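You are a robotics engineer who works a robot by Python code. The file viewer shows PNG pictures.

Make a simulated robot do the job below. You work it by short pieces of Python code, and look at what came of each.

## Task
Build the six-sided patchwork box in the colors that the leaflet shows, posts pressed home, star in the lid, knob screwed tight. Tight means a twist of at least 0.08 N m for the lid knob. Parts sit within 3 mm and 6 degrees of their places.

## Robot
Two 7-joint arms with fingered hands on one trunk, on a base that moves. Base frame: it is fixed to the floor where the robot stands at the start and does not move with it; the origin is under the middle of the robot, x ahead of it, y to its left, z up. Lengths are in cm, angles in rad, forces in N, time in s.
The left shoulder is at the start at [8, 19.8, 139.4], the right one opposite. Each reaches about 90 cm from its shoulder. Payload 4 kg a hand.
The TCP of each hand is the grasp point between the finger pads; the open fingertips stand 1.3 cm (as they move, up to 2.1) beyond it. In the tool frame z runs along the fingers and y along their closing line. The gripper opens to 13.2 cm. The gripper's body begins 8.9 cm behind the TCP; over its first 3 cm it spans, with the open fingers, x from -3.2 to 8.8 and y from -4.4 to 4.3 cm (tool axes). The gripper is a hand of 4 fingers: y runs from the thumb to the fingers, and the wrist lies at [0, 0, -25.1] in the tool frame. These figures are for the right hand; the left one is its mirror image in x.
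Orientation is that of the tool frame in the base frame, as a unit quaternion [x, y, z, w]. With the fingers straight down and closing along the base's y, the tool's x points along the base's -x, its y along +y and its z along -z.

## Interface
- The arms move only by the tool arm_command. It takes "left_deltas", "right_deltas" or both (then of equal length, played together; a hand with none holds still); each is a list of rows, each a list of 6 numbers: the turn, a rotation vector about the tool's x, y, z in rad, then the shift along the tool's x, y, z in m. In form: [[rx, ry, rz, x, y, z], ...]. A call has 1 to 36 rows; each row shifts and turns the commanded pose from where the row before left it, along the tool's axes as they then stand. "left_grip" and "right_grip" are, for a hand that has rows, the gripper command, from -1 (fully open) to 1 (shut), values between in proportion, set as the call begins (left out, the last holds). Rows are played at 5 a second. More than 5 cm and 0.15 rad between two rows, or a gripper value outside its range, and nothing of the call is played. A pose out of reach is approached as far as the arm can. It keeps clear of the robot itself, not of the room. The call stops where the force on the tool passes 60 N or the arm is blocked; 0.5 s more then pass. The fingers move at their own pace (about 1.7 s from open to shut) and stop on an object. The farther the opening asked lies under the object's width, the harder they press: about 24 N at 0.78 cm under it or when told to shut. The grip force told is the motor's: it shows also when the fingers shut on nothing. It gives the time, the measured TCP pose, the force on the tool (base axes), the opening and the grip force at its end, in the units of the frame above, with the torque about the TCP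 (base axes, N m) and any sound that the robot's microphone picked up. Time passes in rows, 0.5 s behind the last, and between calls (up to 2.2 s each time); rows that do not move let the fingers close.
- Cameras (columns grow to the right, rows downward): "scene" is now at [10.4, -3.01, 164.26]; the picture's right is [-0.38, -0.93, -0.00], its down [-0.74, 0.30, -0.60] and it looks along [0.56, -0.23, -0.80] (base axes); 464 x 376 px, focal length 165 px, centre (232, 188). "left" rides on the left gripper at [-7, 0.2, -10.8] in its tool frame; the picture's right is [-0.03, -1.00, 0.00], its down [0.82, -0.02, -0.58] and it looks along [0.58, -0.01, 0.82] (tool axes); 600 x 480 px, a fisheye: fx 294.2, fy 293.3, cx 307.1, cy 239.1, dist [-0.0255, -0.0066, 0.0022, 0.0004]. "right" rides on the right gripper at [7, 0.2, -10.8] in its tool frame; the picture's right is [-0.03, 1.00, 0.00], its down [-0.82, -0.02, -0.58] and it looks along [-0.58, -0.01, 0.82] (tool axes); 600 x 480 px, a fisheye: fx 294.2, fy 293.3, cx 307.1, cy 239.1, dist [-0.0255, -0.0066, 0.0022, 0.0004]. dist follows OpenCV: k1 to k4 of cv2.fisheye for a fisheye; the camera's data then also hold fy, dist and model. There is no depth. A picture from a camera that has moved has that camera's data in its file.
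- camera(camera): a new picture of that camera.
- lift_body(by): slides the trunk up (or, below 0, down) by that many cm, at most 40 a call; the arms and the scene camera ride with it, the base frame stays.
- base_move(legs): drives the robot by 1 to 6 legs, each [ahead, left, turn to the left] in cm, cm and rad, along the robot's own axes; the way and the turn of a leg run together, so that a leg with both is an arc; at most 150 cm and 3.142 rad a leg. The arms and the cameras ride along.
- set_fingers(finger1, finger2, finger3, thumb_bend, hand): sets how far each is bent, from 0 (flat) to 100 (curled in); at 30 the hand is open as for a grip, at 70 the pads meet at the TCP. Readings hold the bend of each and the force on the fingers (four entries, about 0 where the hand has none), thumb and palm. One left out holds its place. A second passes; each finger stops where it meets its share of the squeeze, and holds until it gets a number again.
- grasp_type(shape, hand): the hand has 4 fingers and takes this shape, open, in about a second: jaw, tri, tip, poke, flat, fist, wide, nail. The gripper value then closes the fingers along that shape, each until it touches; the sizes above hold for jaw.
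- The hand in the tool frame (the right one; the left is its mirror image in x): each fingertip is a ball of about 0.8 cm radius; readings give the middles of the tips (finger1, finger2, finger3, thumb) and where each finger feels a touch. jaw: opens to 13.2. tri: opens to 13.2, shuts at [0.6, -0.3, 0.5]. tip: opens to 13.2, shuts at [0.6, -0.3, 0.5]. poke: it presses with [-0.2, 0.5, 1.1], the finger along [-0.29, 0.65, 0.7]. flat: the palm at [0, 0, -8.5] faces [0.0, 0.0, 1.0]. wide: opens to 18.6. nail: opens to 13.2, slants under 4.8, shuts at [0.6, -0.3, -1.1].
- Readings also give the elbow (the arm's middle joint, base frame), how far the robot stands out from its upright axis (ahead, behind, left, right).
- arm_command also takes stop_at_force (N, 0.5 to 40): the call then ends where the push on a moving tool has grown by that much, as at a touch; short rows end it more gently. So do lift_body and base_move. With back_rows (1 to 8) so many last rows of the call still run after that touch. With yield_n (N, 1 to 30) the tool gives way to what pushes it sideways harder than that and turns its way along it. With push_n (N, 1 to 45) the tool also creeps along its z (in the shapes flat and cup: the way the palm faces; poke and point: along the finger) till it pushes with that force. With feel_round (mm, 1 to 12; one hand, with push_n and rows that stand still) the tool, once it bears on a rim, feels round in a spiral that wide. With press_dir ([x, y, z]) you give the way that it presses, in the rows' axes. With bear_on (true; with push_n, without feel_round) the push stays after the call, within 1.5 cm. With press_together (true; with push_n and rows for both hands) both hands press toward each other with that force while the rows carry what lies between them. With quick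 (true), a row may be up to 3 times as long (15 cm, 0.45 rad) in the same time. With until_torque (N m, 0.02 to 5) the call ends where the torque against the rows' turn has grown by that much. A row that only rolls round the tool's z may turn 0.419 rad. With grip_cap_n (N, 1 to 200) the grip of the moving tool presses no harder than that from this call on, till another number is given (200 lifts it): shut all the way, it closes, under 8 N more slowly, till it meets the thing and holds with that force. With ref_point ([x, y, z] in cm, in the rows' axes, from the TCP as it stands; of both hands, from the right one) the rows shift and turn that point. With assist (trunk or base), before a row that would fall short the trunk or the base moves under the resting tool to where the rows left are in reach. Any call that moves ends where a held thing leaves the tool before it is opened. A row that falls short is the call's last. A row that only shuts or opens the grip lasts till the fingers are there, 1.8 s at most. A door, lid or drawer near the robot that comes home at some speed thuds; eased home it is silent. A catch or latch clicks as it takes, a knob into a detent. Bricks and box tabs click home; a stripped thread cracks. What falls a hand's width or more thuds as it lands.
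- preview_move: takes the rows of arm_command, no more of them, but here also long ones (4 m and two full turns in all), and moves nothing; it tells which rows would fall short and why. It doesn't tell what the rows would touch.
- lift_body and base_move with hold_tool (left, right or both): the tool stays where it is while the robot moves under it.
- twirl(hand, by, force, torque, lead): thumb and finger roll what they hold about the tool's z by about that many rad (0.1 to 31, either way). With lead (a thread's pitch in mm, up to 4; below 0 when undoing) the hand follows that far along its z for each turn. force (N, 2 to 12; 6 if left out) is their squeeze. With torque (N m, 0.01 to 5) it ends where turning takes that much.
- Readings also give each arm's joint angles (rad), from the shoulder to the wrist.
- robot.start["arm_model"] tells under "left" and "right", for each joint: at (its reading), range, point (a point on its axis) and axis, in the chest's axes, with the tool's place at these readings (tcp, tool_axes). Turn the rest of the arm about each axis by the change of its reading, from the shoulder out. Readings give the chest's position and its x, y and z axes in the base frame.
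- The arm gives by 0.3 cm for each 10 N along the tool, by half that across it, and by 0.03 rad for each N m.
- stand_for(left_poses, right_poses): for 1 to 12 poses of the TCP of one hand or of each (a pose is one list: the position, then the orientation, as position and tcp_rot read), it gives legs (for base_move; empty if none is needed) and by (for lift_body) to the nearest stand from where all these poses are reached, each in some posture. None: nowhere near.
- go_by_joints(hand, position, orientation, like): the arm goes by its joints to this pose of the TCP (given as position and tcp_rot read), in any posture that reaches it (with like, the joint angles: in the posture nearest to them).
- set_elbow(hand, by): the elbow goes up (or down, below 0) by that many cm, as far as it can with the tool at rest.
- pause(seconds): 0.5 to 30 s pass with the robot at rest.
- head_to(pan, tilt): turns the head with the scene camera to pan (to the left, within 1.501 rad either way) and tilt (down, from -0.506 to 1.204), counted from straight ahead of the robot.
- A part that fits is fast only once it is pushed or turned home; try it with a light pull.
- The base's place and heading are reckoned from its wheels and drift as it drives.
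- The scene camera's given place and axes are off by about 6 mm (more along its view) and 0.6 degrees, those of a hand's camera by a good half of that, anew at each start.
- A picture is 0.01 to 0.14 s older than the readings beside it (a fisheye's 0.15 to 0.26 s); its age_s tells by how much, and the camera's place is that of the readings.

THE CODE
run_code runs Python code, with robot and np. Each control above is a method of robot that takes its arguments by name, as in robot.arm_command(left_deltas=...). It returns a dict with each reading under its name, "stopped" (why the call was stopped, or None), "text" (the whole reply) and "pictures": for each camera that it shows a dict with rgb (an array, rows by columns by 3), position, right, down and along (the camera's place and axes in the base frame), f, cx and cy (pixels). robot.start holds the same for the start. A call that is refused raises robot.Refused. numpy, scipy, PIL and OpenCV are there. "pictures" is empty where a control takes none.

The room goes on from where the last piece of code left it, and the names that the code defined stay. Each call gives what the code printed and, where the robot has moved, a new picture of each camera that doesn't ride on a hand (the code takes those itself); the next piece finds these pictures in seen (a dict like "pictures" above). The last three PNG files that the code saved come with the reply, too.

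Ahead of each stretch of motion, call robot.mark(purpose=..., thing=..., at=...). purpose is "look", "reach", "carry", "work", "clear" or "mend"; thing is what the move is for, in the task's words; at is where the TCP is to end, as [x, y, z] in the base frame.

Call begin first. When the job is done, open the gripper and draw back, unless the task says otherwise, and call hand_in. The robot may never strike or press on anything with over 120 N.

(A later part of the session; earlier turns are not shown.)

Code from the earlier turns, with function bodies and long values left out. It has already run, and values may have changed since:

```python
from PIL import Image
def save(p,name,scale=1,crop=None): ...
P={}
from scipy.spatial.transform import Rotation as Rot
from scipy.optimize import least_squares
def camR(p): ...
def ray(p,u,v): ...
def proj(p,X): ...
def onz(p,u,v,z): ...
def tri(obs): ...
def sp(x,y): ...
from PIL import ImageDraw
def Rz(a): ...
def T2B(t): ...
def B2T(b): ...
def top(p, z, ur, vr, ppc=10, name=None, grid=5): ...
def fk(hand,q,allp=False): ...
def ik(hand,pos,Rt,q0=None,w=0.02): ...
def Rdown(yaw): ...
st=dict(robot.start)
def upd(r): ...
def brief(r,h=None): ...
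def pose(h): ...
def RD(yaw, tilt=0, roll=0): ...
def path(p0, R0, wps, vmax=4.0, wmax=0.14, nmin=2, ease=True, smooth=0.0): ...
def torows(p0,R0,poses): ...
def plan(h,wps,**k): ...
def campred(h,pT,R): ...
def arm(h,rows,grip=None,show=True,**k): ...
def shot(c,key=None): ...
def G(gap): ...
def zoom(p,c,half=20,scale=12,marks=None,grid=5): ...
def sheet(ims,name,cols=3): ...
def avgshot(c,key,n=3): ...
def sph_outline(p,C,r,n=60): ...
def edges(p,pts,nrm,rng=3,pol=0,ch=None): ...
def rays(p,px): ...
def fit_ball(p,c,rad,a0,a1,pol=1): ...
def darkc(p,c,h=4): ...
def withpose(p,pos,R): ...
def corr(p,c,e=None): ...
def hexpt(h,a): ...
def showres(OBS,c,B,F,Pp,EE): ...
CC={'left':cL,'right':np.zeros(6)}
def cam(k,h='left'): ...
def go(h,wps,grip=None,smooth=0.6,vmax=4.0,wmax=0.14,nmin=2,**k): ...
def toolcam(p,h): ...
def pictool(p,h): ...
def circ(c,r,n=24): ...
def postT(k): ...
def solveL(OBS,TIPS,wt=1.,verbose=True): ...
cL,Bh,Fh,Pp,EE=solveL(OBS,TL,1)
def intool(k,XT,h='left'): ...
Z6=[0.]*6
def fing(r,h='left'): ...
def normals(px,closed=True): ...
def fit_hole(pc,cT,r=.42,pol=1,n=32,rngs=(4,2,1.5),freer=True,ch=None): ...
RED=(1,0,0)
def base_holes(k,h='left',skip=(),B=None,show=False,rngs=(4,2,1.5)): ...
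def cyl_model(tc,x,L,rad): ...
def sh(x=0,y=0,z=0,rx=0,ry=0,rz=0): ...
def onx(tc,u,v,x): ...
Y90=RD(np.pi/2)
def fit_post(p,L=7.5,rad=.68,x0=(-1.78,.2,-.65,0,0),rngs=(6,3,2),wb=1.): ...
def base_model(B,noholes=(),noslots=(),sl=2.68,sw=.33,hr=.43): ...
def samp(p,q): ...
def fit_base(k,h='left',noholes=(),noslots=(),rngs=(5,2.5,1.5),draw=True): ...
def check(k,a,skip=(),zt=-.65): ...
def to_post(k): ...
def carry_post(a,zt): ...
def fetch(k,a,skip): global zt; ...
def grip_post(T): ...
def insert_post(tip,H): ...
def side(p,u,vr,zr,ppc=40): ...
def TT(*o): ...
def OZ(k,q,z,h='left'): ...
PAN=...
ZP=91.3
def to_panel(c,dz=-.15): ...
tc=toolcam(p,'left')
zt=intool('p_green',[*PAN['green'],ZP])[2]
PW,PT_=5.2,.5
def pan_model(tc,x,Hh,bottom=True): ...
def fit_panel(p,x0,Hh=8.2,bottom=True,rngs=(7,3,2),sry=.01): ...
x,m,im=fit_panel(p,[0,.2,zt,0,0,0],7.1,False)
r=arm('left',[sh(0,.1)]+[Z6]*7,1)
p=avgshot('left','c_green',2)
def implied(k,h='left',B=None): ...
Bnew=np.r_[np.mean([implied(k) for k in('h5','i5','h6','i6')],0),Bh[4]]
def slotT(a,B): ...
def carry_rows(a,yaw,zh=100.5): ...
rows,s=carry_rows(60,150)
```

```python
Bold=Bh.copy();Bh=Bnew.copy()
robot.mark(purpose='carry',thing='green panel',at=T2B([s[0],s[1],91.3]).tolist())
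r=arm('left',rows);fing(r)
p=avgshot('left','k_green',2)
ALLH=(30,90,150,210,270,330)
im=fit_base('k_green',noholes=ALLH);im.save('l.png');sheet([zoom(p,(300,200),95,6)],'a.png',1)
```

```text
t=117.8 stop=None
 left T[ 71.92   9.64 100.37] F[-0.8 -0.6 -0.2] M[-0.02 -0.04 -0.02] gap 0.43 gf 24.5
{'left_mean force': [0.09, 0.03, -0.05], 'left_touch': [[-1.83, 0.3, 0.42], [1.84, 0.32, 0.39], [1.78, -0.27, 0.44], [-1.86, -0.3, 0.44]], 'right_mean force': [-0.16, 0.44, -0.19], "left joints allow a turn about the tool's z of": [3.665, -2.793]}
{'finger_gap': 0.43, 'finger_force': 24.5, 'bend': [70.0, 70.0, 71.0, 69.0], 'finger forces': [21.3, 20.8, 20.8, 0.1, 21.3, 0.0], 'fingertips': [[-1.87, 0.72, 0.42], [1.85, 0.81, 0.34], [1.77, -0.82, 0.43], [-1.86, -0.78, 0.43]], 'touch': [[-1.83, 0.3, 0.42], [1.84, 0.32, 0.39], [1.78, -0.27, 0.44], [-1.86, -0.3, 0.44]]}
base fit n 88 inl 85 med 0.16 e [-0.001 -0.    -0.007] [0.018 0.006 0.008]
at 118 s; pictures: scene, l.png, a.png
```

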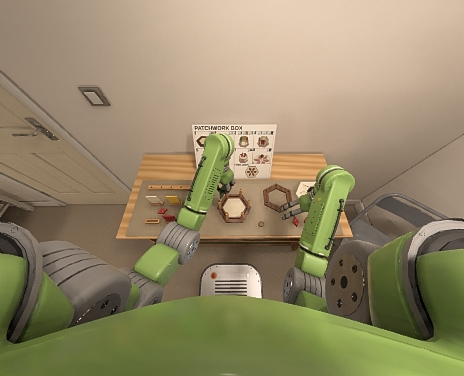

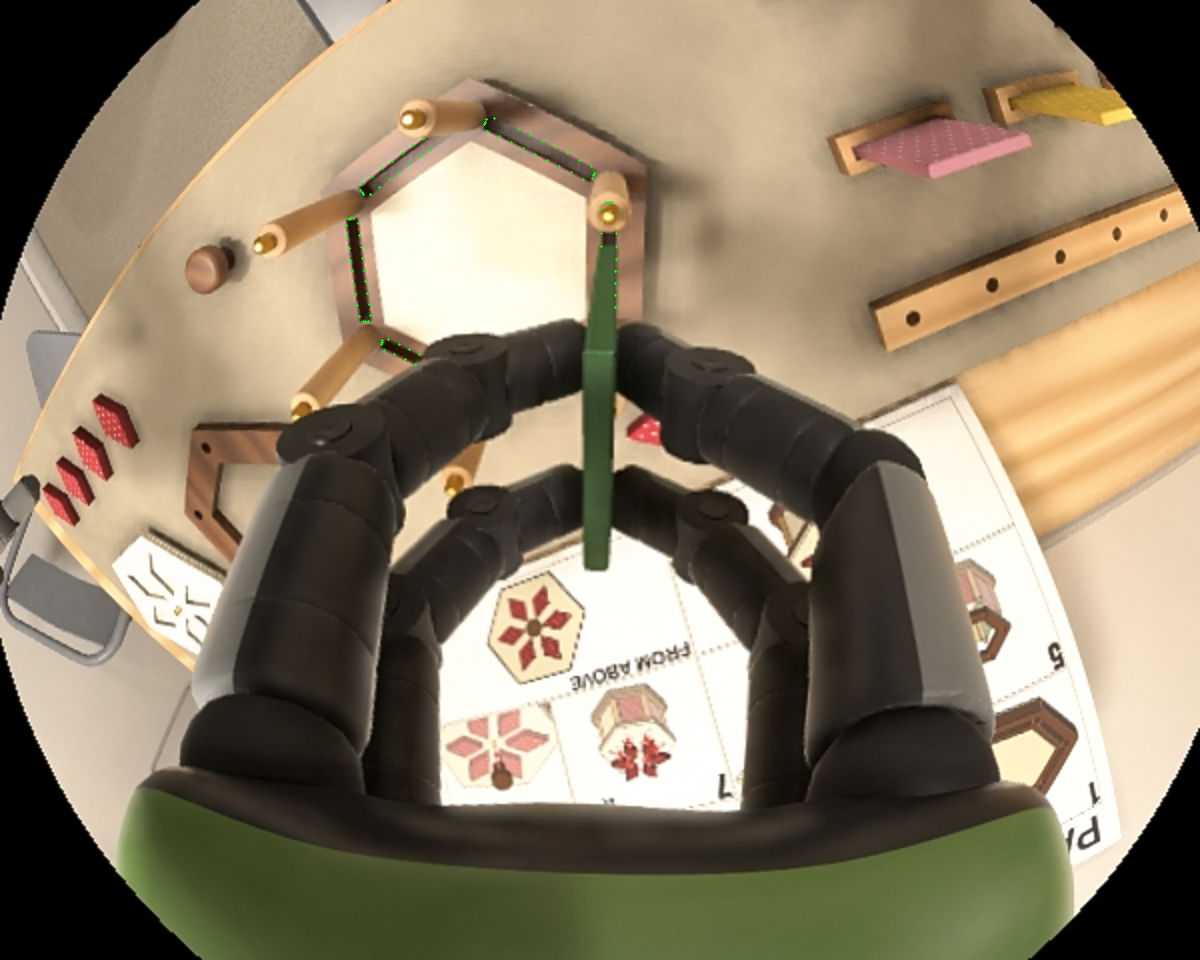

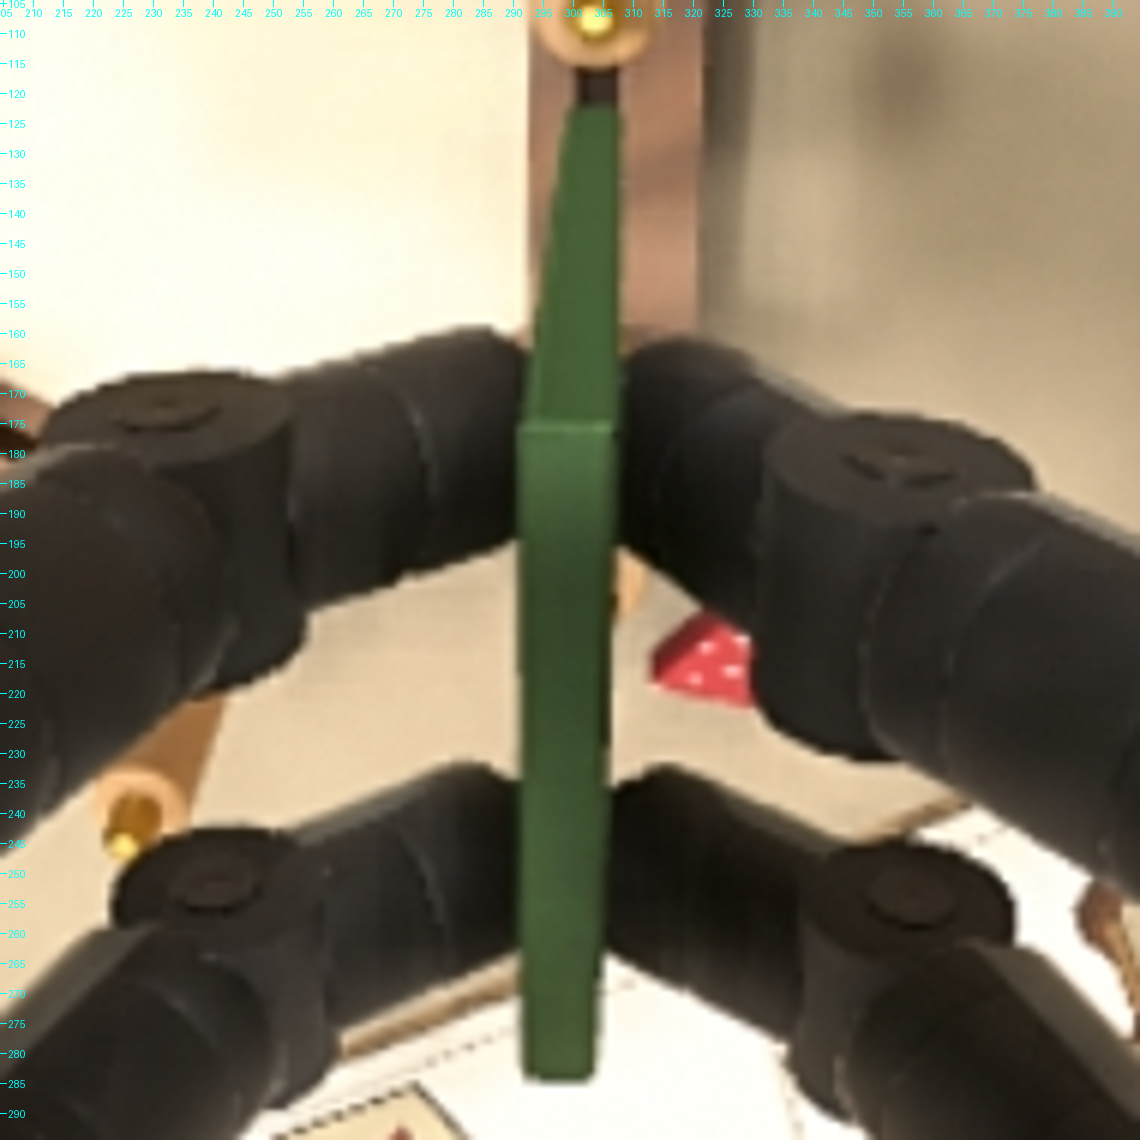

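```python
def rob(r,c=.7): return np.sign(r)*c*np.sqrt(np.log1p((r/c)**2))
def fit_panel(p,x0,Hh=8.2,bottom=True,rngs=(6,3,2),sry=.01,sz=.05):
    tc=toolcam(p,'left');x=np.array(x0,float)
    for rng in rngs:
        px,n,_,_=pan_model(tc,x,Hh,bottom);e,w=edges(p,px,n,rng)
        s=least_squares(lambda x:np.r_[rob(((pan_model(tc,x,Hh,bottom)[0]-e)*n).sum(1)),(x[2]-x0[2])/sz,(x[4]-x0[4])/sry],x);x=s.x
    px,n,R,c=pan_model(tc,x,Hh,bottom)
    return x,np.median(np.abs(s.fun)),zoom(p,(300,200),95,5,px),c+R@[0,0,Hh],R
p=P['k_green']
for Hh in(7.9,8.2,8.5):
    x,m,im,bt,R=fit_panel(p,[0,0,-1.1,0,0,0],Hh,sry=.02);print(Hh,x,round(m,2),bt)
def slot_in_tool(k,a,dz=0):
    s=slotT(a,Bh)+[0,0,dz];t=np.radians(a)+Bh[3];et=np.array([-np.sin(t),np.cos(t),0])
    c=intool(k,s);e=intool(k,s+et)-c;e*=np.sign(e[0]);up=intool(k,s+[0,0,1])-c
    return c,np.arctan2(e[1],e[0]),-up
print(slot_in_tool('k_green',60),slot_in_tool('k_green',60,7.5))
pc=cam('k_green')
sheet([im]+[zoom(p,proj(pc,T2B(hexpt(Bh,a)+[0,0,7.5])),20,10,proj(pc,circ(hexpt(Bh,a)+[0,0,7.5],.69))) for a in(90,150,210,270,330)],'a.png',3)
```

```text
7.9 [-0.093  0.014 -1.138  0.009 -0.011  0.007] 0.49 [-0.178 -0.061  6.761]
8.2 [-0.082  0.015 -1.133  0.009 -0.003  0.007] 0.51 [-0.109 -0.059  7.066]
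8.5 [-0.073  0.016 -1.134  0.009  0.004  0.007] 0.51 [-0.039 -0.057  7.366]
(array([-0.112, -0.095, 15.504]), np.float64(-0.011985554103957468), array([-0.002, -0.   ,  1.   ])) (array([-0.096, -0.095,  8.004]), np.float64(-0.011985554103957468), array([-0.002, -0.   ,  1.   ]))
at 118 s; pictures: none, as the robot has not moved
```

```python
sheet([zoom(p,proj(pc,T2B(hexpt(Bh,a)+[0,0,7.5])),20,8,proj(pc,circ(hexpt(Bh,a)+[0,0,7.5],.69))) for a in(90,150,210,270,330)],'b.png',5)
HP=8.2
def pan_state(k,a,zt,noslots=()):
    im2=fit_base(k,noholes=ALLH,noslots=noslots)
    x,m,im,bt,R=fit_panel(P[k],[0,0,zt,0,0,0],HP,sry=.01)
    c,an,dn=slot_in_tool(k,a)
    print('panel',x,round(m,2),'bottom',bt,'slot',c,'yaw',round(an-x[5],3),'down',dn,'diff',c-bt)
    sheet([im.resize((760,760)),im2.crop((150,0,1050,760))],'a.png',2)
    return c-bt,an-x[5],x,dn
z0=st['left_position'][2]
rows=[sh(0,-.03,.4,rz=-.017)]+[sh(z=.5)]*15+[Z6]*3
r=arm('left',rows,stop_at_force=2.5);print(z0-r['left_position'][2])
avgshot('left','m_green',2);dd,an,x,dn=pan_state('m_green',60,-1.1)
```

```text
t=121.8 stop=None
 left T[71.81  9.74 92.64] F[0.5 0.4 0.5] M[0.01 0.   0.01] gap 0.37 gf 23.8
{'left_mean force': [0.37, -0.11, -0.32], 'left_touch': [[-1.83, 0.23, 0.45], [1.81, 0.31, 0.38], [1.74, -0.33, 0.37], [-1.85, -0.29, 0.37]], 'right_mean force': [0.06, -0.12, -0.38], "left joints allow a turn about the tool's z of": [3.84, -2.618]}
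7.730000000000004
base fit n 88 inl 86 med 0.11 e [-0.002  0.001 -0.006] [-0.047 -0.143 -0.004]
panel [-0.053  0.016 -1.125  0.006  0.013 -0.009] 0.71 bottom [ 0.05  -0.031  7.074] slot [ 0.013 -0.061  7.671] yaw 0.016 down [0.001 0.001 1.   ] diff [-0.037 -0.031  0.596]
at 122 s; pictures: scene, b.png, a.png
```

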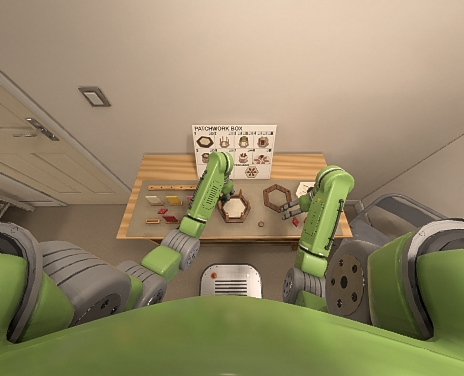

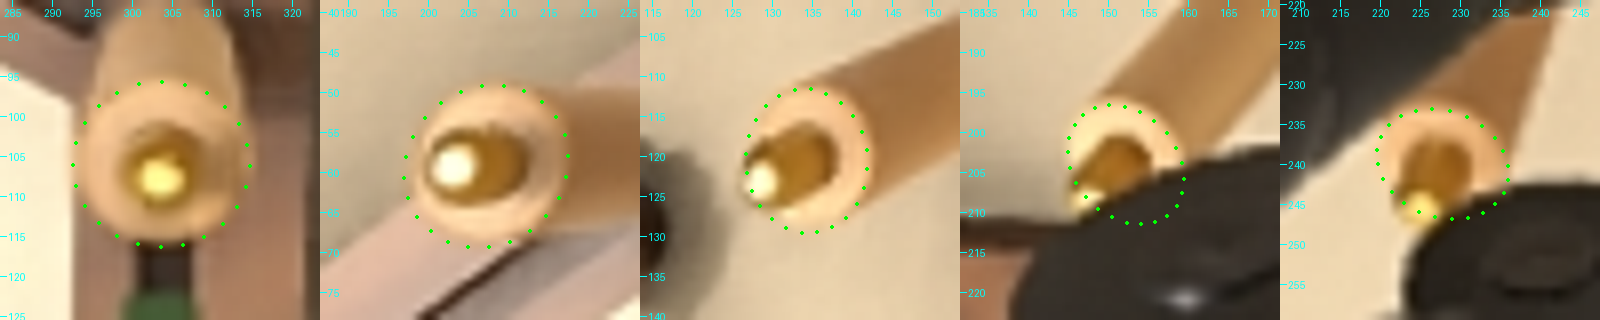

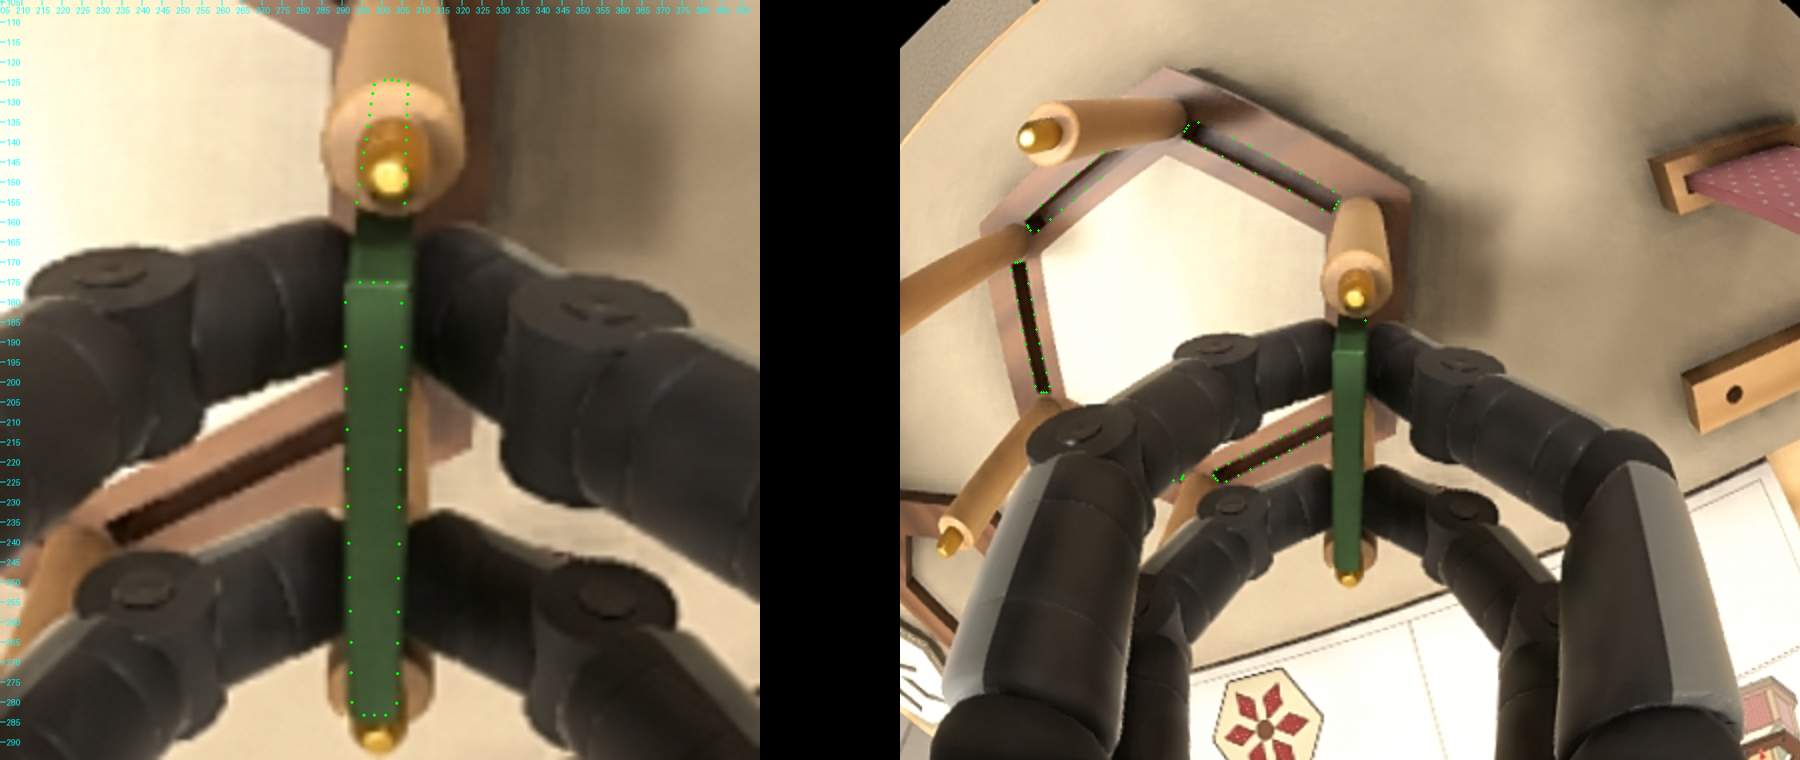

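```python
z0=st['left_position'][2]
rows=[sh(.1,0,.1),sh(z=.2)]+[sh(z=.25)]*8
r=arm('left',rows,stop_at_force=5);print('travel',z0-r['left_position'][2]);fing(r)
r=upd(robot.pause(seconds=.5));print(r.get('left_mean force'))
avgshot('left','n_green',2);dd,an,x,dn=pan_state('n_green',60,-1.1)
```

```text
t=124.2 stop=stopped in row 9 (left hand): the force on the tool changed by as much as was asked; the commanded pose now lies on the row's line, as far along as the tool got
 left T[72.    9.66 91.05] F[ 0.6 -0.8  0.5] M[-0.    0.01  0.  ] gap 0.38 gf 23.8
{'left_touch': [[-1.84, 0.28, 0.36], [1.76, 0.28, 0.38], [1.77, -0.31, 0.32], [-1.78, -0.36, 0.45]], "left joints allow a turn about the tool's z of": [3.84, -2.443], 'stopped in row 9 (left hand)': "the force on the tool changed by as much as was asked; the commanded pose now lies on the row's line, as far along as the tool got"}
travel 1.5900000000000034
{'finger_gap': 0.38, 'finger_force': 23.8, 'bend': [71.0, 71.0, 70.0, 69.0], 'finger forces': [21.9, 21.5, 21.3, 0.0, 21.9, 0.0], 'fingertips': [[-1.87, 0.72, 0.42], [1.85, 0.81, 0.34], [1.77, -0.82, 0.43], [-1.86, -0.78, 0.43]], 'touch': [[-1.84, 0.28, 0.36], [1.76, 0.28, 0.38], [1.77, -0.31, 0.32], [-1.78, -0.36, 0.45]]}
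[0.01, -0.11, -0.27]
base fit n 88 inl 82 med 0.14 e [ 0.    -0.001 -0.002] [-0.035 -0.095 -0.064]
panel [ 0.011  0.006 -1.127 -0.029  0.015  0.002] 0.52 bottom [0.132 0.246 7.068] slot [-0.124 -0.058  6.053] yaw 0.008 down [ 0. -0.  1.] diff [-0.255 -0.304 -1.015]
at 125 s; pictures: scene, a.png
```

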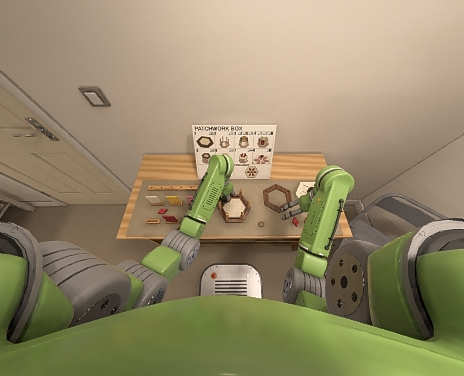

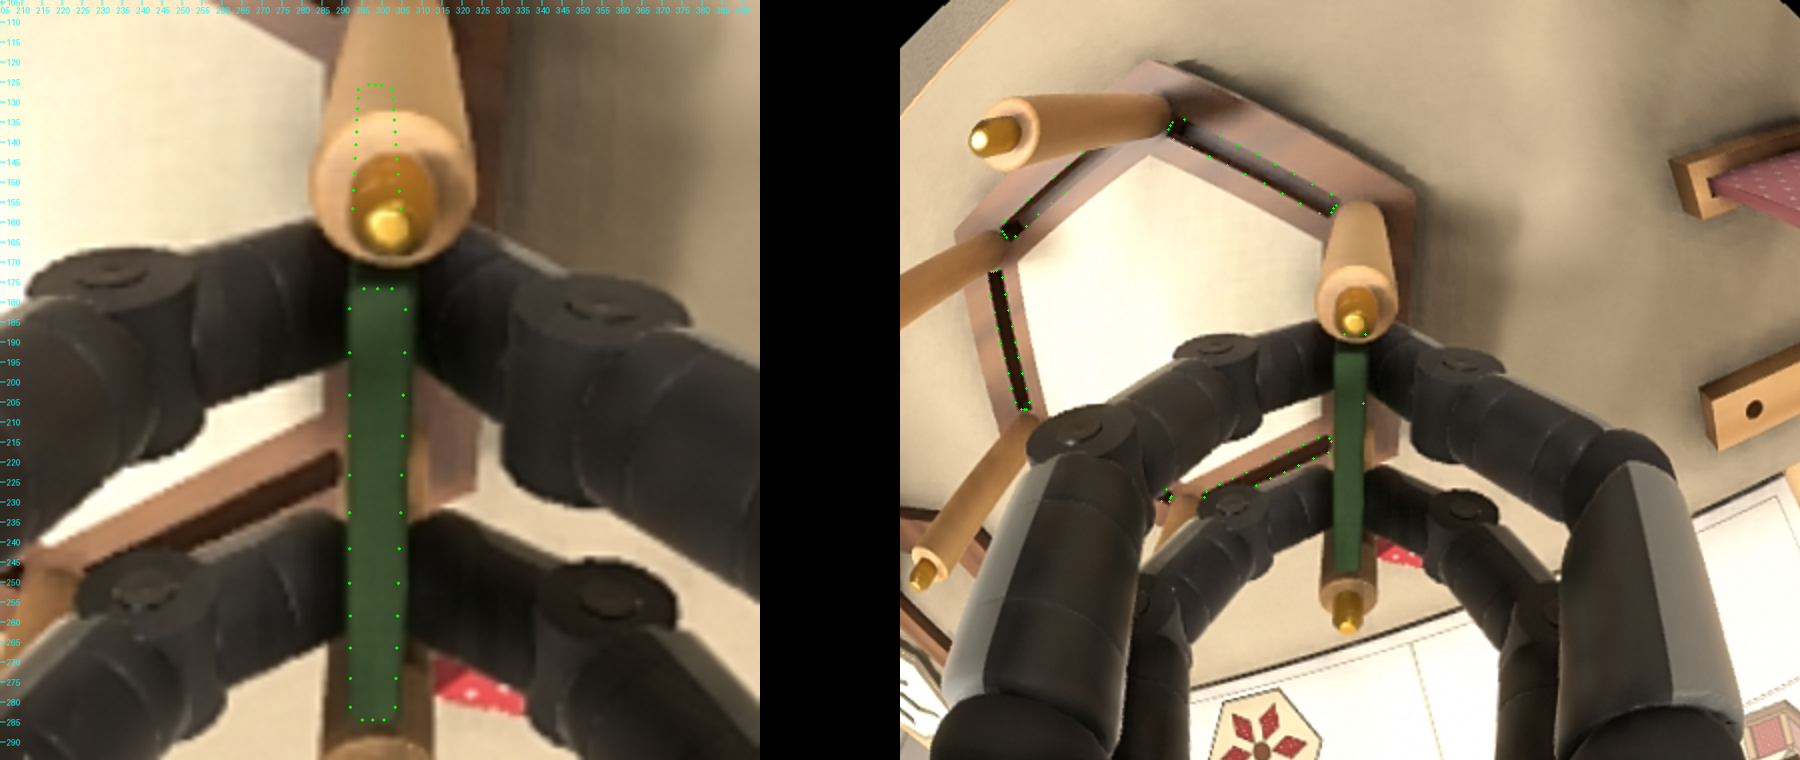

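```python
robot.mark(purpose='work',thing='green panel',at=st['left_position'])
z0=st['left_position'][2]
r=arm('left',[sh(z=.2)]*4,stop_at_force=12);print('travel',z0-r['left_position'][2],r.get('heard'))
```

```text
t=126.1 stop=stopped in row 4 (left hand): the force on the tool changed by as much as was asked; the commanded pose now lies on the row's line, as far along as the tool got
 left T[72.04  9.65 91.03] F[ 0.4 -0.4  1.5] M[0.   0.04 0.03] gap 0.4 gf 23.9
{'left_touch': [[-1.81, 0.23, 0.46], [1.75, 0.3, 0.45], [1.77, -0.3, 0.39], [-1.87, -0.27, 0.45]], "left joints allow a turn about the tool's z of": [3.84, -2.443], 'stopped in row 4 (left hand)': "the force on the tool changed by as much as was asked; the commanded pose now lies on the row's line, as far along as the tool got"}
travel 0.01999999999999602 None
at 126 s; pictures: scene
```

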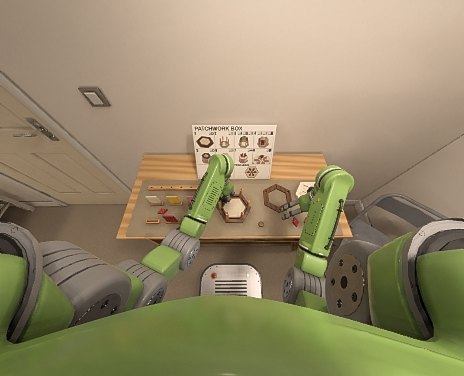

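```python
PT_=.55
def look_panel(c):
    k='p_'+c;q=intool(k,[*PAN[c],ZP]);x,m,im,bt,R=fit_panel(P[k],[q[0],q[1],q[2],0,0,0],7.1,False,rngs=(8,4,2),sry=.005)
    print('pred',q,'fit',x,round(m,2));im.resize((700,700)).save('g.png');return x,m,q
p=to_panel('yellow',0.);x,m,q=look_panel('yellow')
```

```text
t=130.6 stop=None
 left T[72.38 35.36 90.36] F[-0.8 -0.3  0.5] M[-0.    0.01  0.  ] gap 2.79 gf 0.1
{'left_mean force': [-0.14, -0.35, 0.07], 'right_mean force': [0.14, -0.38, -0.56], "left joints allow a turn about the tool's z of": [2.094, -4.189]}
pred [-0.06  -0.048 -0.832] fit [ 0.058 -0.065 -0.859 -0.011  0.001  0.018] 0.34
at 131 s; pictures: scene, g.png
```

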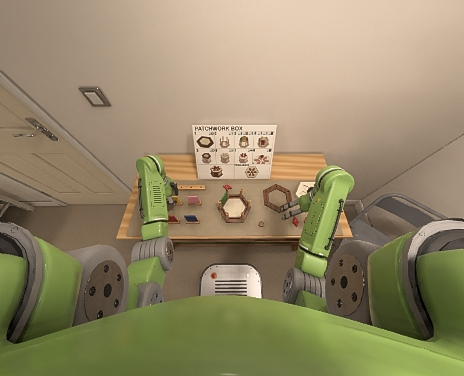

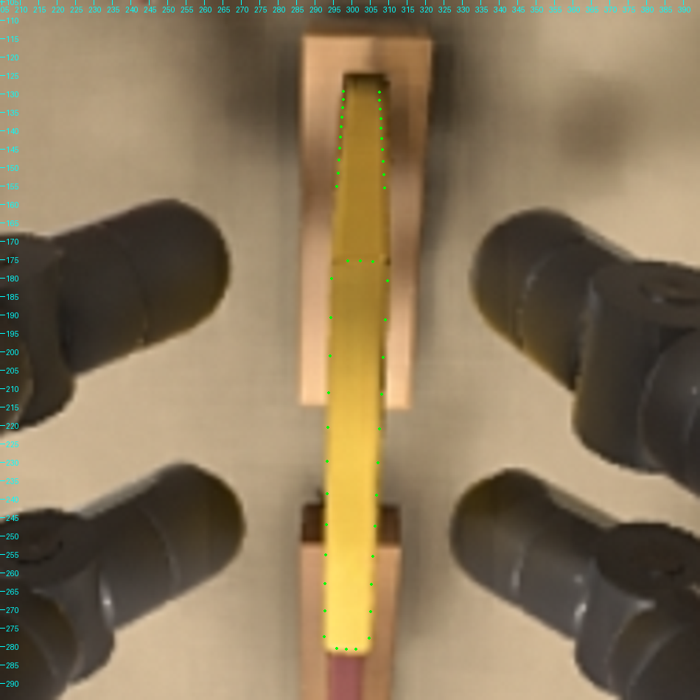

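```python
def take_panel(c,x,a,yaw,noslots):
    global zt
    zt=x[2]
    r=arm('left',[sh(x[0] if abs(x[0])>.2 else 0,x[1] if abs(x[1])>.12 else 0)]+[Z6]*6,1,show=False)
    if min(r['left_finger forces'][:3])<5: r=upd(robot.pause(seconds=.5))
    fing(r);assert min(r['left_finger forces'][:3])>5
    rows,s=carry_rows(a,yaw,zh=Bh[2]+7.5+HP+zt+.8)
    assert 'every row' in robot.preview_move(left_deltas=rows)['text']
    robot.mark(purpose='carry',thing=c+' panel',at=T2B([s[0],s[1],91.2]).tolist())
    r=arm('left',rows);assert not r['stopped']
    avgshot('left','k_'+c,2);return pan_state('k_'+c,a,zt,noslots)
dd,an,x,dn=take_panel('yellow',x,0,90,(60,))
```

```text
{'finger_gap': 0.44, 'finger_force': 23.7, 'bend': [71.0, 71.0, 70.0, 68.0], 'finger forces': [21.6, 21.8, 21.4, 0.1, 21.7, 0.1], 'fingertips': [[-1.84, 0.68, 0.46], [1.76, 0.74, 0.55], [1.81, -0.81, 0.45], [-1.8, -0.9, 0.53]], 'touch': [[-1.81, 0.24, 0.43], [1.82, 0.32, 0.58], [1.73, -0.31, 0.41], [-1.82, -0.38, 0.4]]}
t=136.9 stop=None
 left T[ 75.09   4.41 100.44] F[ 0.4 -0.  -1.1] M[-0.01  0.02  0.  ] gap 0.45 gf 24.1
{'left_mean force': [-0.05, 0.05, -0.06], 'left_touch': [[-1.78, 0.17, 0.48], [1.76, 0.22, 0.36], [1.82, -0.35, 0.47], [-1.78, -0.31, 0.34]], 'right_mean force': [-0.14, -0.06, 0.2], "left joints allow a turn about the tool's z of": [2.793, -3.665]}
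base fit n 63 inl 58 med 0.15 e [ 0.001  0.001 -0.   ] [-0.053  0.05  -0.   ]
panel [ 0.035 -0.022 -0.894  0.022 -0.006  0.018] 0.42 bottom [-0.009 -0.207  7.304] slot [-0.044  0.061 15.538] yaw -0.013 down [-0.001 -0.     1.   ] diff [-0.035  0.268  8.234]
at 137 s; pictures: scene, a.png
```

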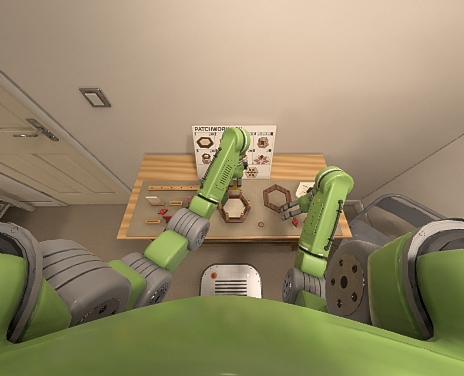

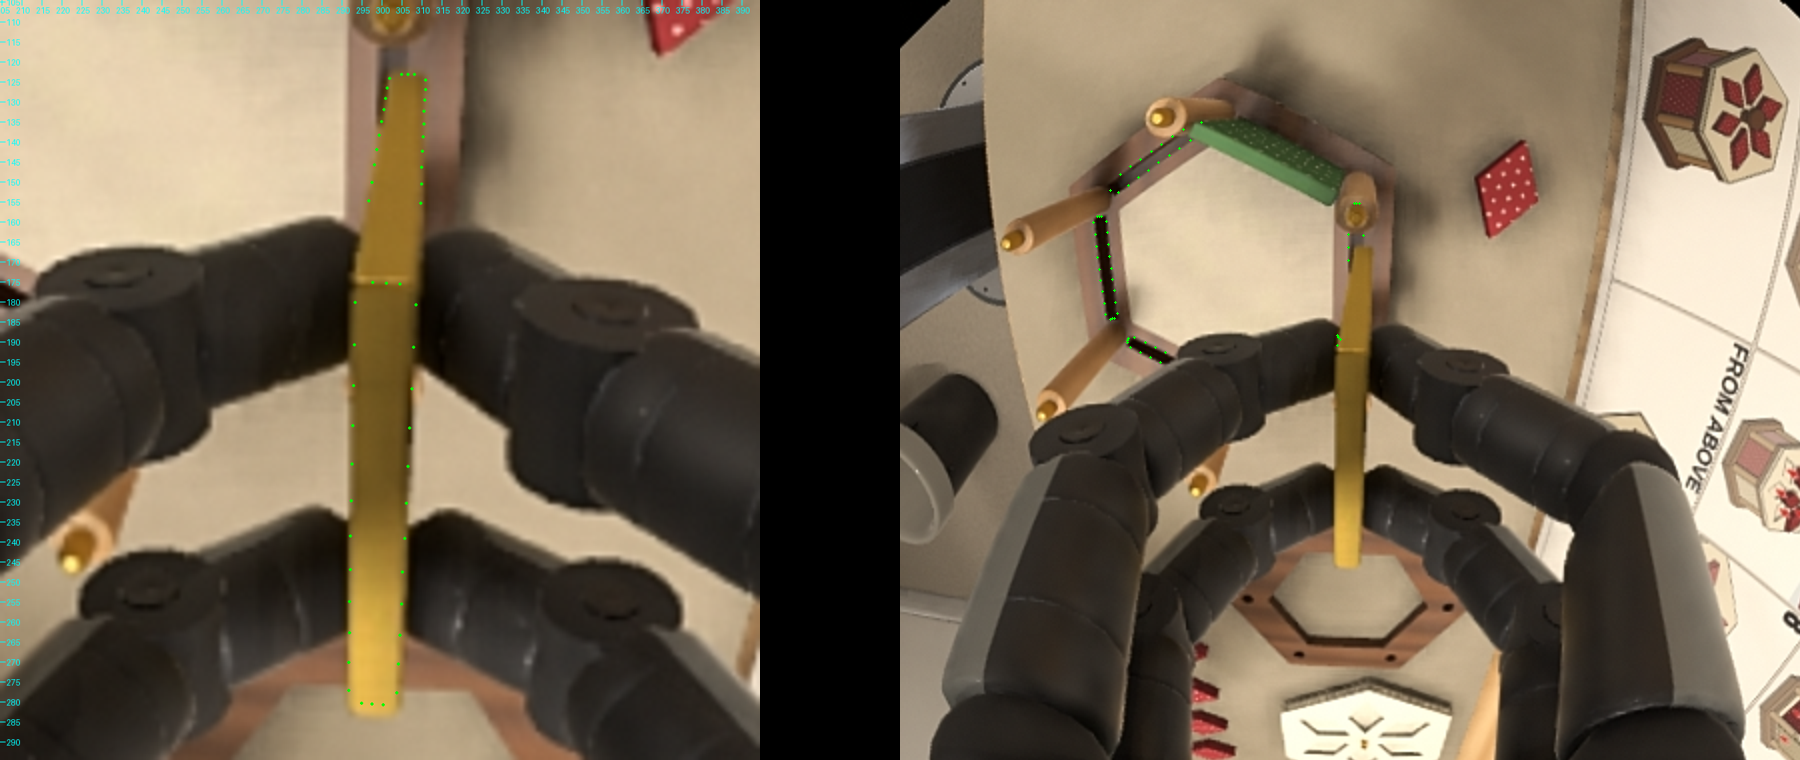

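```python
def put_panel(c,a,dd,an,x,noslots):
    bt=x[:3]+Rot.from_rotvec(x[3:6]).as_matrix()@[0,0,HP]
    n=int(np.ceil((dd[2]-.6-.3)/.5));dz=(dd[2]-.6-.3)/n
    rows=[sh(.6*dd[0],.6*dd[1],.1,rz=an*.6),sh(.4*dd[0],.4*dd[1],.2)]+[sh(z=dz)]*n+[Z6]*3
    r=arm('left',rows,stop_at_force=2.5,show=False);assert not r['stopped'],r['stopped']
    k='m_'+c;avgshot('left',k,2);fit_base(k,noholes=ALLH,noslots=noslots);s,an2,dn=slot_in_tool(k,a);d2=s-bt;print('low diff',d2,round(an2-x[5],3))
    assert np.abs(d2[:2]).max()<.45
    z0=st['left_position'][2]
    r=arm('left',[sh(d2[0],d2[1],.05),sh(z=.15)]+[sh(z=.25)]*9,stop_at_force=7);tr=z0-r['left_position'][2];print('travel',round(tr,2),'want',round(d2[2]+1,2))
    k='n_'+c;avgshot('left',k,2);im=fit_base(k,noholes=ALLH,noslots=noslots);im.save('l.png');print('slot',slot_in_tool(k,a)[0],'bottom',bt)
    return abs(tr-d2[2]-1)<.3
ok=put_panel('yellow',0,dd,an,x,(60,));print(ok)
```

```text
base fit n 65 inl 60 med 0.14 e [0.    0.002 0.003] [-0.015 -0.127  0.013]
low diff [0.003 0.033 0.597] -0.003
t=143.8 stop=stopped in row 11 (left hand): the force on the tool changed by as much as was asked; the commanded pose now lies on the row's line, as far along as the tool got
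 left T[74.88  4.42 91.1 ] F[-0.8  0.7  2.2] M[0.   0.04 0.  ] gap 0.45 gf 23.9
{'left_touch': [[-1.85, 0.27, 0.43], [1.81, 0.19, 0.33], [1.83, -0.39, 0.35], [-1.76, -0.51, 0.41]], "left joints allow a turn about the tool's z of": [2.793, -3.316], 'stopped in row 11 (left hand)': "the force on the tool changed by as much as was asked; the commanded pose now lies on the row's line, as far along as the tool got"}
travel 1.7 want 1.6
base fit n 58 inl 56 med 0.15 e [ 0.001 -0.     0.001] [ 0.068  0.059 -0.018]
slot [-0.062 -0.125  6.231] bottom [-0.009 -0.207  7.304]
True
at 144 s; pictures: scene, l.png
```

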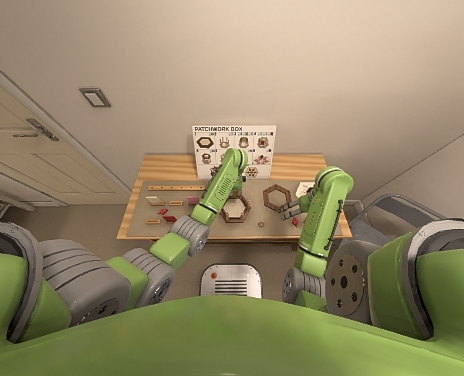

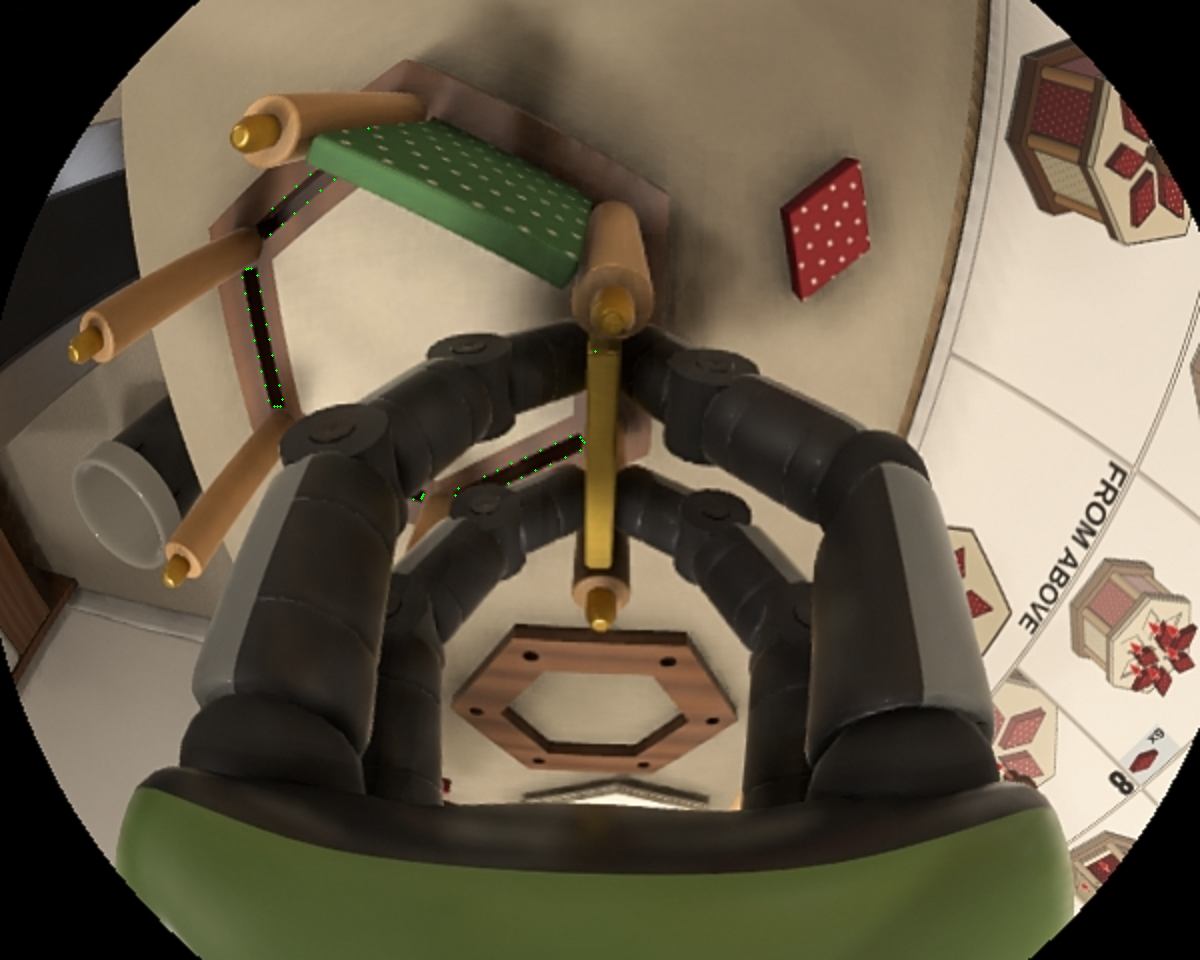

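```python
def posts_model(pc,B):
    pts=[];nr=[];cT=B2T(pc['position'])
    for a in ALLH:
        c=hexpt(B,a);v=cT-c;v[2]=0;D=np.linalg.norm(v)
        a0=np.arctan2(v[1],v[0]);al=np.arccos(min(.69/D,1)) if D>.7 else 0
        for t in np.linspace(al,2*np.pi-al,14):
            n=np.array([np.cos(a0+t),np.sin(a0+t),0]);pts.append(c+[0,0,7.5]+.69*n);nr.append(n)
        if D>1.5:
            for sg in(1,-1):
                n=np.array([np.cos(a0+sg*al),np.sin(a0+sg*al),0])
                for z in np.linspace(2,7,6): pts.append(c+[0,0,z]+.69*n);nr.append(n)
    return np.array(pts),np.array(nr)
def fit_base(k,h='left',noholes=(),noslots=(),rngs=(5,2.5,1.5),posts=True,verbose=True):
    e6=np.zeros(6)
    for rng in rngs:
        pc=corr(P[k],CC[h],e6);Xs=[];Es=[];Ns=[]
        if len(noslots)<6:
            pts,nr,tag=base_model(Bh,noholes,noslots);X=T2B(pts);X2=T2B(pts+.01*nr)
            px=proj(pc,X);n=proj(pc,X2)-px;n/=np.linalg.norm(n,axis=1)[:,None]
            e,w=edges(pc,px,n,rng,1,RED);o=samp(pc,e+1.8*n);i=samp(pc,e-1.5*n)
            ok=(px[:,0]>5)&(px[:,0]<595)&(px[:,1]>3)&(px[:,1]<398)&(o[:,0]>60)&(o[:,0]-o[:,2]>18)&(o[:,0]>1.12*o[:,1])&(i[:,0]<.8*o[:,0])&(w>6)&(o[:,2]>.45*o[:,0])
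            Xs.append(X[ok]);Es.append(e[ok]);Ns.append(n[ok])
        if posts:
            pts,nr=posts_model(pc,Bh);X=T2B(pts);X2=T2B(pts+.01*nr)
            px=proj(pc,X);n=proj(pc,X2)-px;n/=np.linalg.norm(n,axis=1)[:,None]
            e,w=edges(pc,px,n,rng);o=samp(pc,e+1.8*n);i=samp(pc,e-1.8*n)
            gr=i[:,1]/(i[:,0]+1);br=i[:,2]/(i[:,0]+1)
            ok=(px[:,0]>5)&(px[:,0]<595)&(px[:,1]>3)&(px[:,1]<398)&(i[:,0]>70)&(gr>.6)&(gr<.85)&(br>.3)&(br<.65)&(w>4)&(o.sum(1)>170)
            Xs.append(X[ok]);Es.append(e[ok]);Ns.append(n[ok])
        X=np.vstack(Xs);e=np.vstack(Es);n=np.vstack(Ns)
        f=lambda x:np.r_[rob(((proj(corr(P[k],CC[h],x),X)-e)*n).sum(1),.6)/.8,x/[.003,.003,.006,.15,.15,.12]]
        s=least_squares(f,e6);e6=s.x
    EE[k]=e6;res=((proj(corr(P[k],CC[h],e6),X)-e)*n).sum(1)
    if verbose: print('base fit n',[len(x) for x in Xs],'inl',(np.abs(res)<.7).sum(),'med',np.median(np.abs(res)).round(2),'e',e6[:3].round(4),B2T(e6[3:]))
    pc=cam(k,h);im=Image.fromarray(np.clip(pc['rgb'],0,255).astype(np.uint8)).resize((1200,960),Image.BICUBIC);d=ImageDraw.Draw(im)
    for q in proj(pc,X): d.ellipse([2*q[0]-.5,2*q[1]-.5,2*q[0]+1.5,2*q[1]+1.5],fill=(0,255,0))
    return im
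for k,a,ns in [('k_green',60,()),('m_green',60,()),('k_yellow',0,(60,)),('m_yellow',0,(60,))]:
    fit_base(k,noholes=ALLH,noslots=ns,posts=False);s1=slot_in_tool(k,a)
    fit_base(k,noholes=ALLH,noslots=(0,60,120,180,240,300));s2=slot_in_tool(k,a);print(s1[0]-s2[0],round(s1[1]-s2[1],3))
p=to_panel('blue',0.);x,m,q=look_panel('blue')
```

```text
base fit n [88] inl 84 med 0.15 e [-0.    -0.    -0.006] [ 0.004 -0.002  0.003]
base fit n [87] inl 67 med 0.36 e [-0.    -0.    -0.005] [0.011 0.012 0.175]
[-0.004 -0.02  -0.172] -0.001
base fit n [84] inl 83 med 0.11 e [-0.001  0.    -0.005] [-0.055 -0.153  0.003]
base fit n [80] inl 72 med 0.24 e [-0.001  0.    -0.006] [-0.051 -0.149  0.087]
[-0.005 -0.011 -0.082] 0.001
base fit n [58] inl 56 med 0.13 e [ 0.001  0.    -0.001] [-0.064  0.044 -0.013]
base fit n [94] inl 79 med 0.25 e [ 0.001  0.001 -0.001] [-0.08   0.021  0.082]
[ 0.035  0.018 -0.098] 0.0
base fit n [59] inl 55 med 0.14 e [-0.001  0.001  0.002] [-0.06  -0.139  0.003]
base fit n [75] inl 69 med 0.21 e [-0.     0.001  0.003] [-0.075 -0.157  0.071]
[ 0.003  0.013 -0.063] -0.001
t=147.9 stop=None
 left T[62.   25.38 90.66] F[ 0.2 -0.8  0.1] M[ 0.01 -0.03  0.01] gap 2.77 gf 0.0
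{'left_mean force': [0.55, -0.04, -0.28], 'right_mean force': [0.2, 0.12, 0.09], "left joints allow a turn about the tool's z of": [2.269, -4.014]}
pred [ 0.073 -0.313 -0.757] fit [-0.037 -0.139 -0.793 -0.007  0.001  0.011] 0.45
at 148 s; pictures: scene, g.png
```

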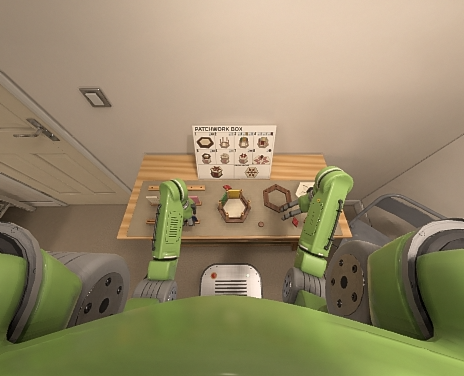

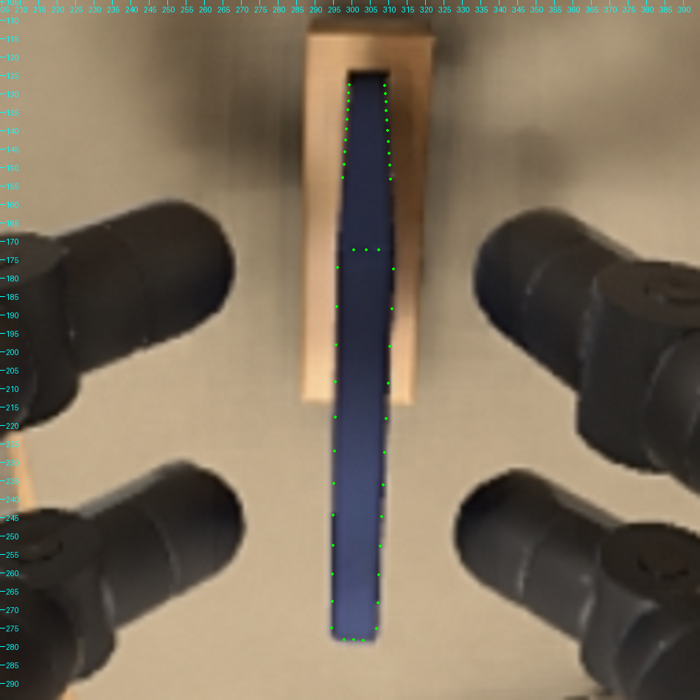

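```python
dd,an,x,dn=take_panel('blue',x,300,30,(60,0))
```

```text
{'finger_gap': 0.07, 'finger_force': 24.3, 'bend': [70.0, 71.0, 70.0, 69.0], 'finger forces': [22.2, 21.4, 20.5, 0.0, 22.8, 0.0], 'fingertips': [[-1.83, 0.66, 0.53], [1.81, 0.76, 0.49], [1.73, -0.86, 0.47], [-1.77, -0.77, 0.51]], 'touch': [[-1.76, 0.19, 0.52], [1.88, 0.26, 0.5], [1.84, -0.43, 0.49], [-1.8, -0.42, 0.51]]}
t=153.8 stop=None
 left T[ 71.92  -0.82 100.55] F[ 0.3  0.1 -0.3] M[-0.01  0.01 -0.01] gap 0.07 gf 23.3
{'left_mean force': [0.02, 0.11, -0.28], 'left_touch': [[-1.81, 0.27, 0.54], [1.83, 0.18, 0.49], [1.79, -0.41, 0.51], [-1.79, -0.42, 0.47]], 'right_mean force': [-0.1, -0.01, -0.14], "left joints allow a turn about the tool's z of": [1.92, -4.712]}
base fit n [42, 94] inl 100 med 0.35 e [-0.002 -0.001  0.008] [-0.035  0.075  0.004]
panel [-0.026 -0.123 -0.823 -0.012  0.002 -0.009] 0.3 bottom [-0.009 -0.025  7.376] slot [ 0.044  0.103 15.616] yaw 0.013 down [0.001 0.001 1.   ] diff [0.053 0.127 8.24 ]
at 154 s; pictures: scene, a.png
```

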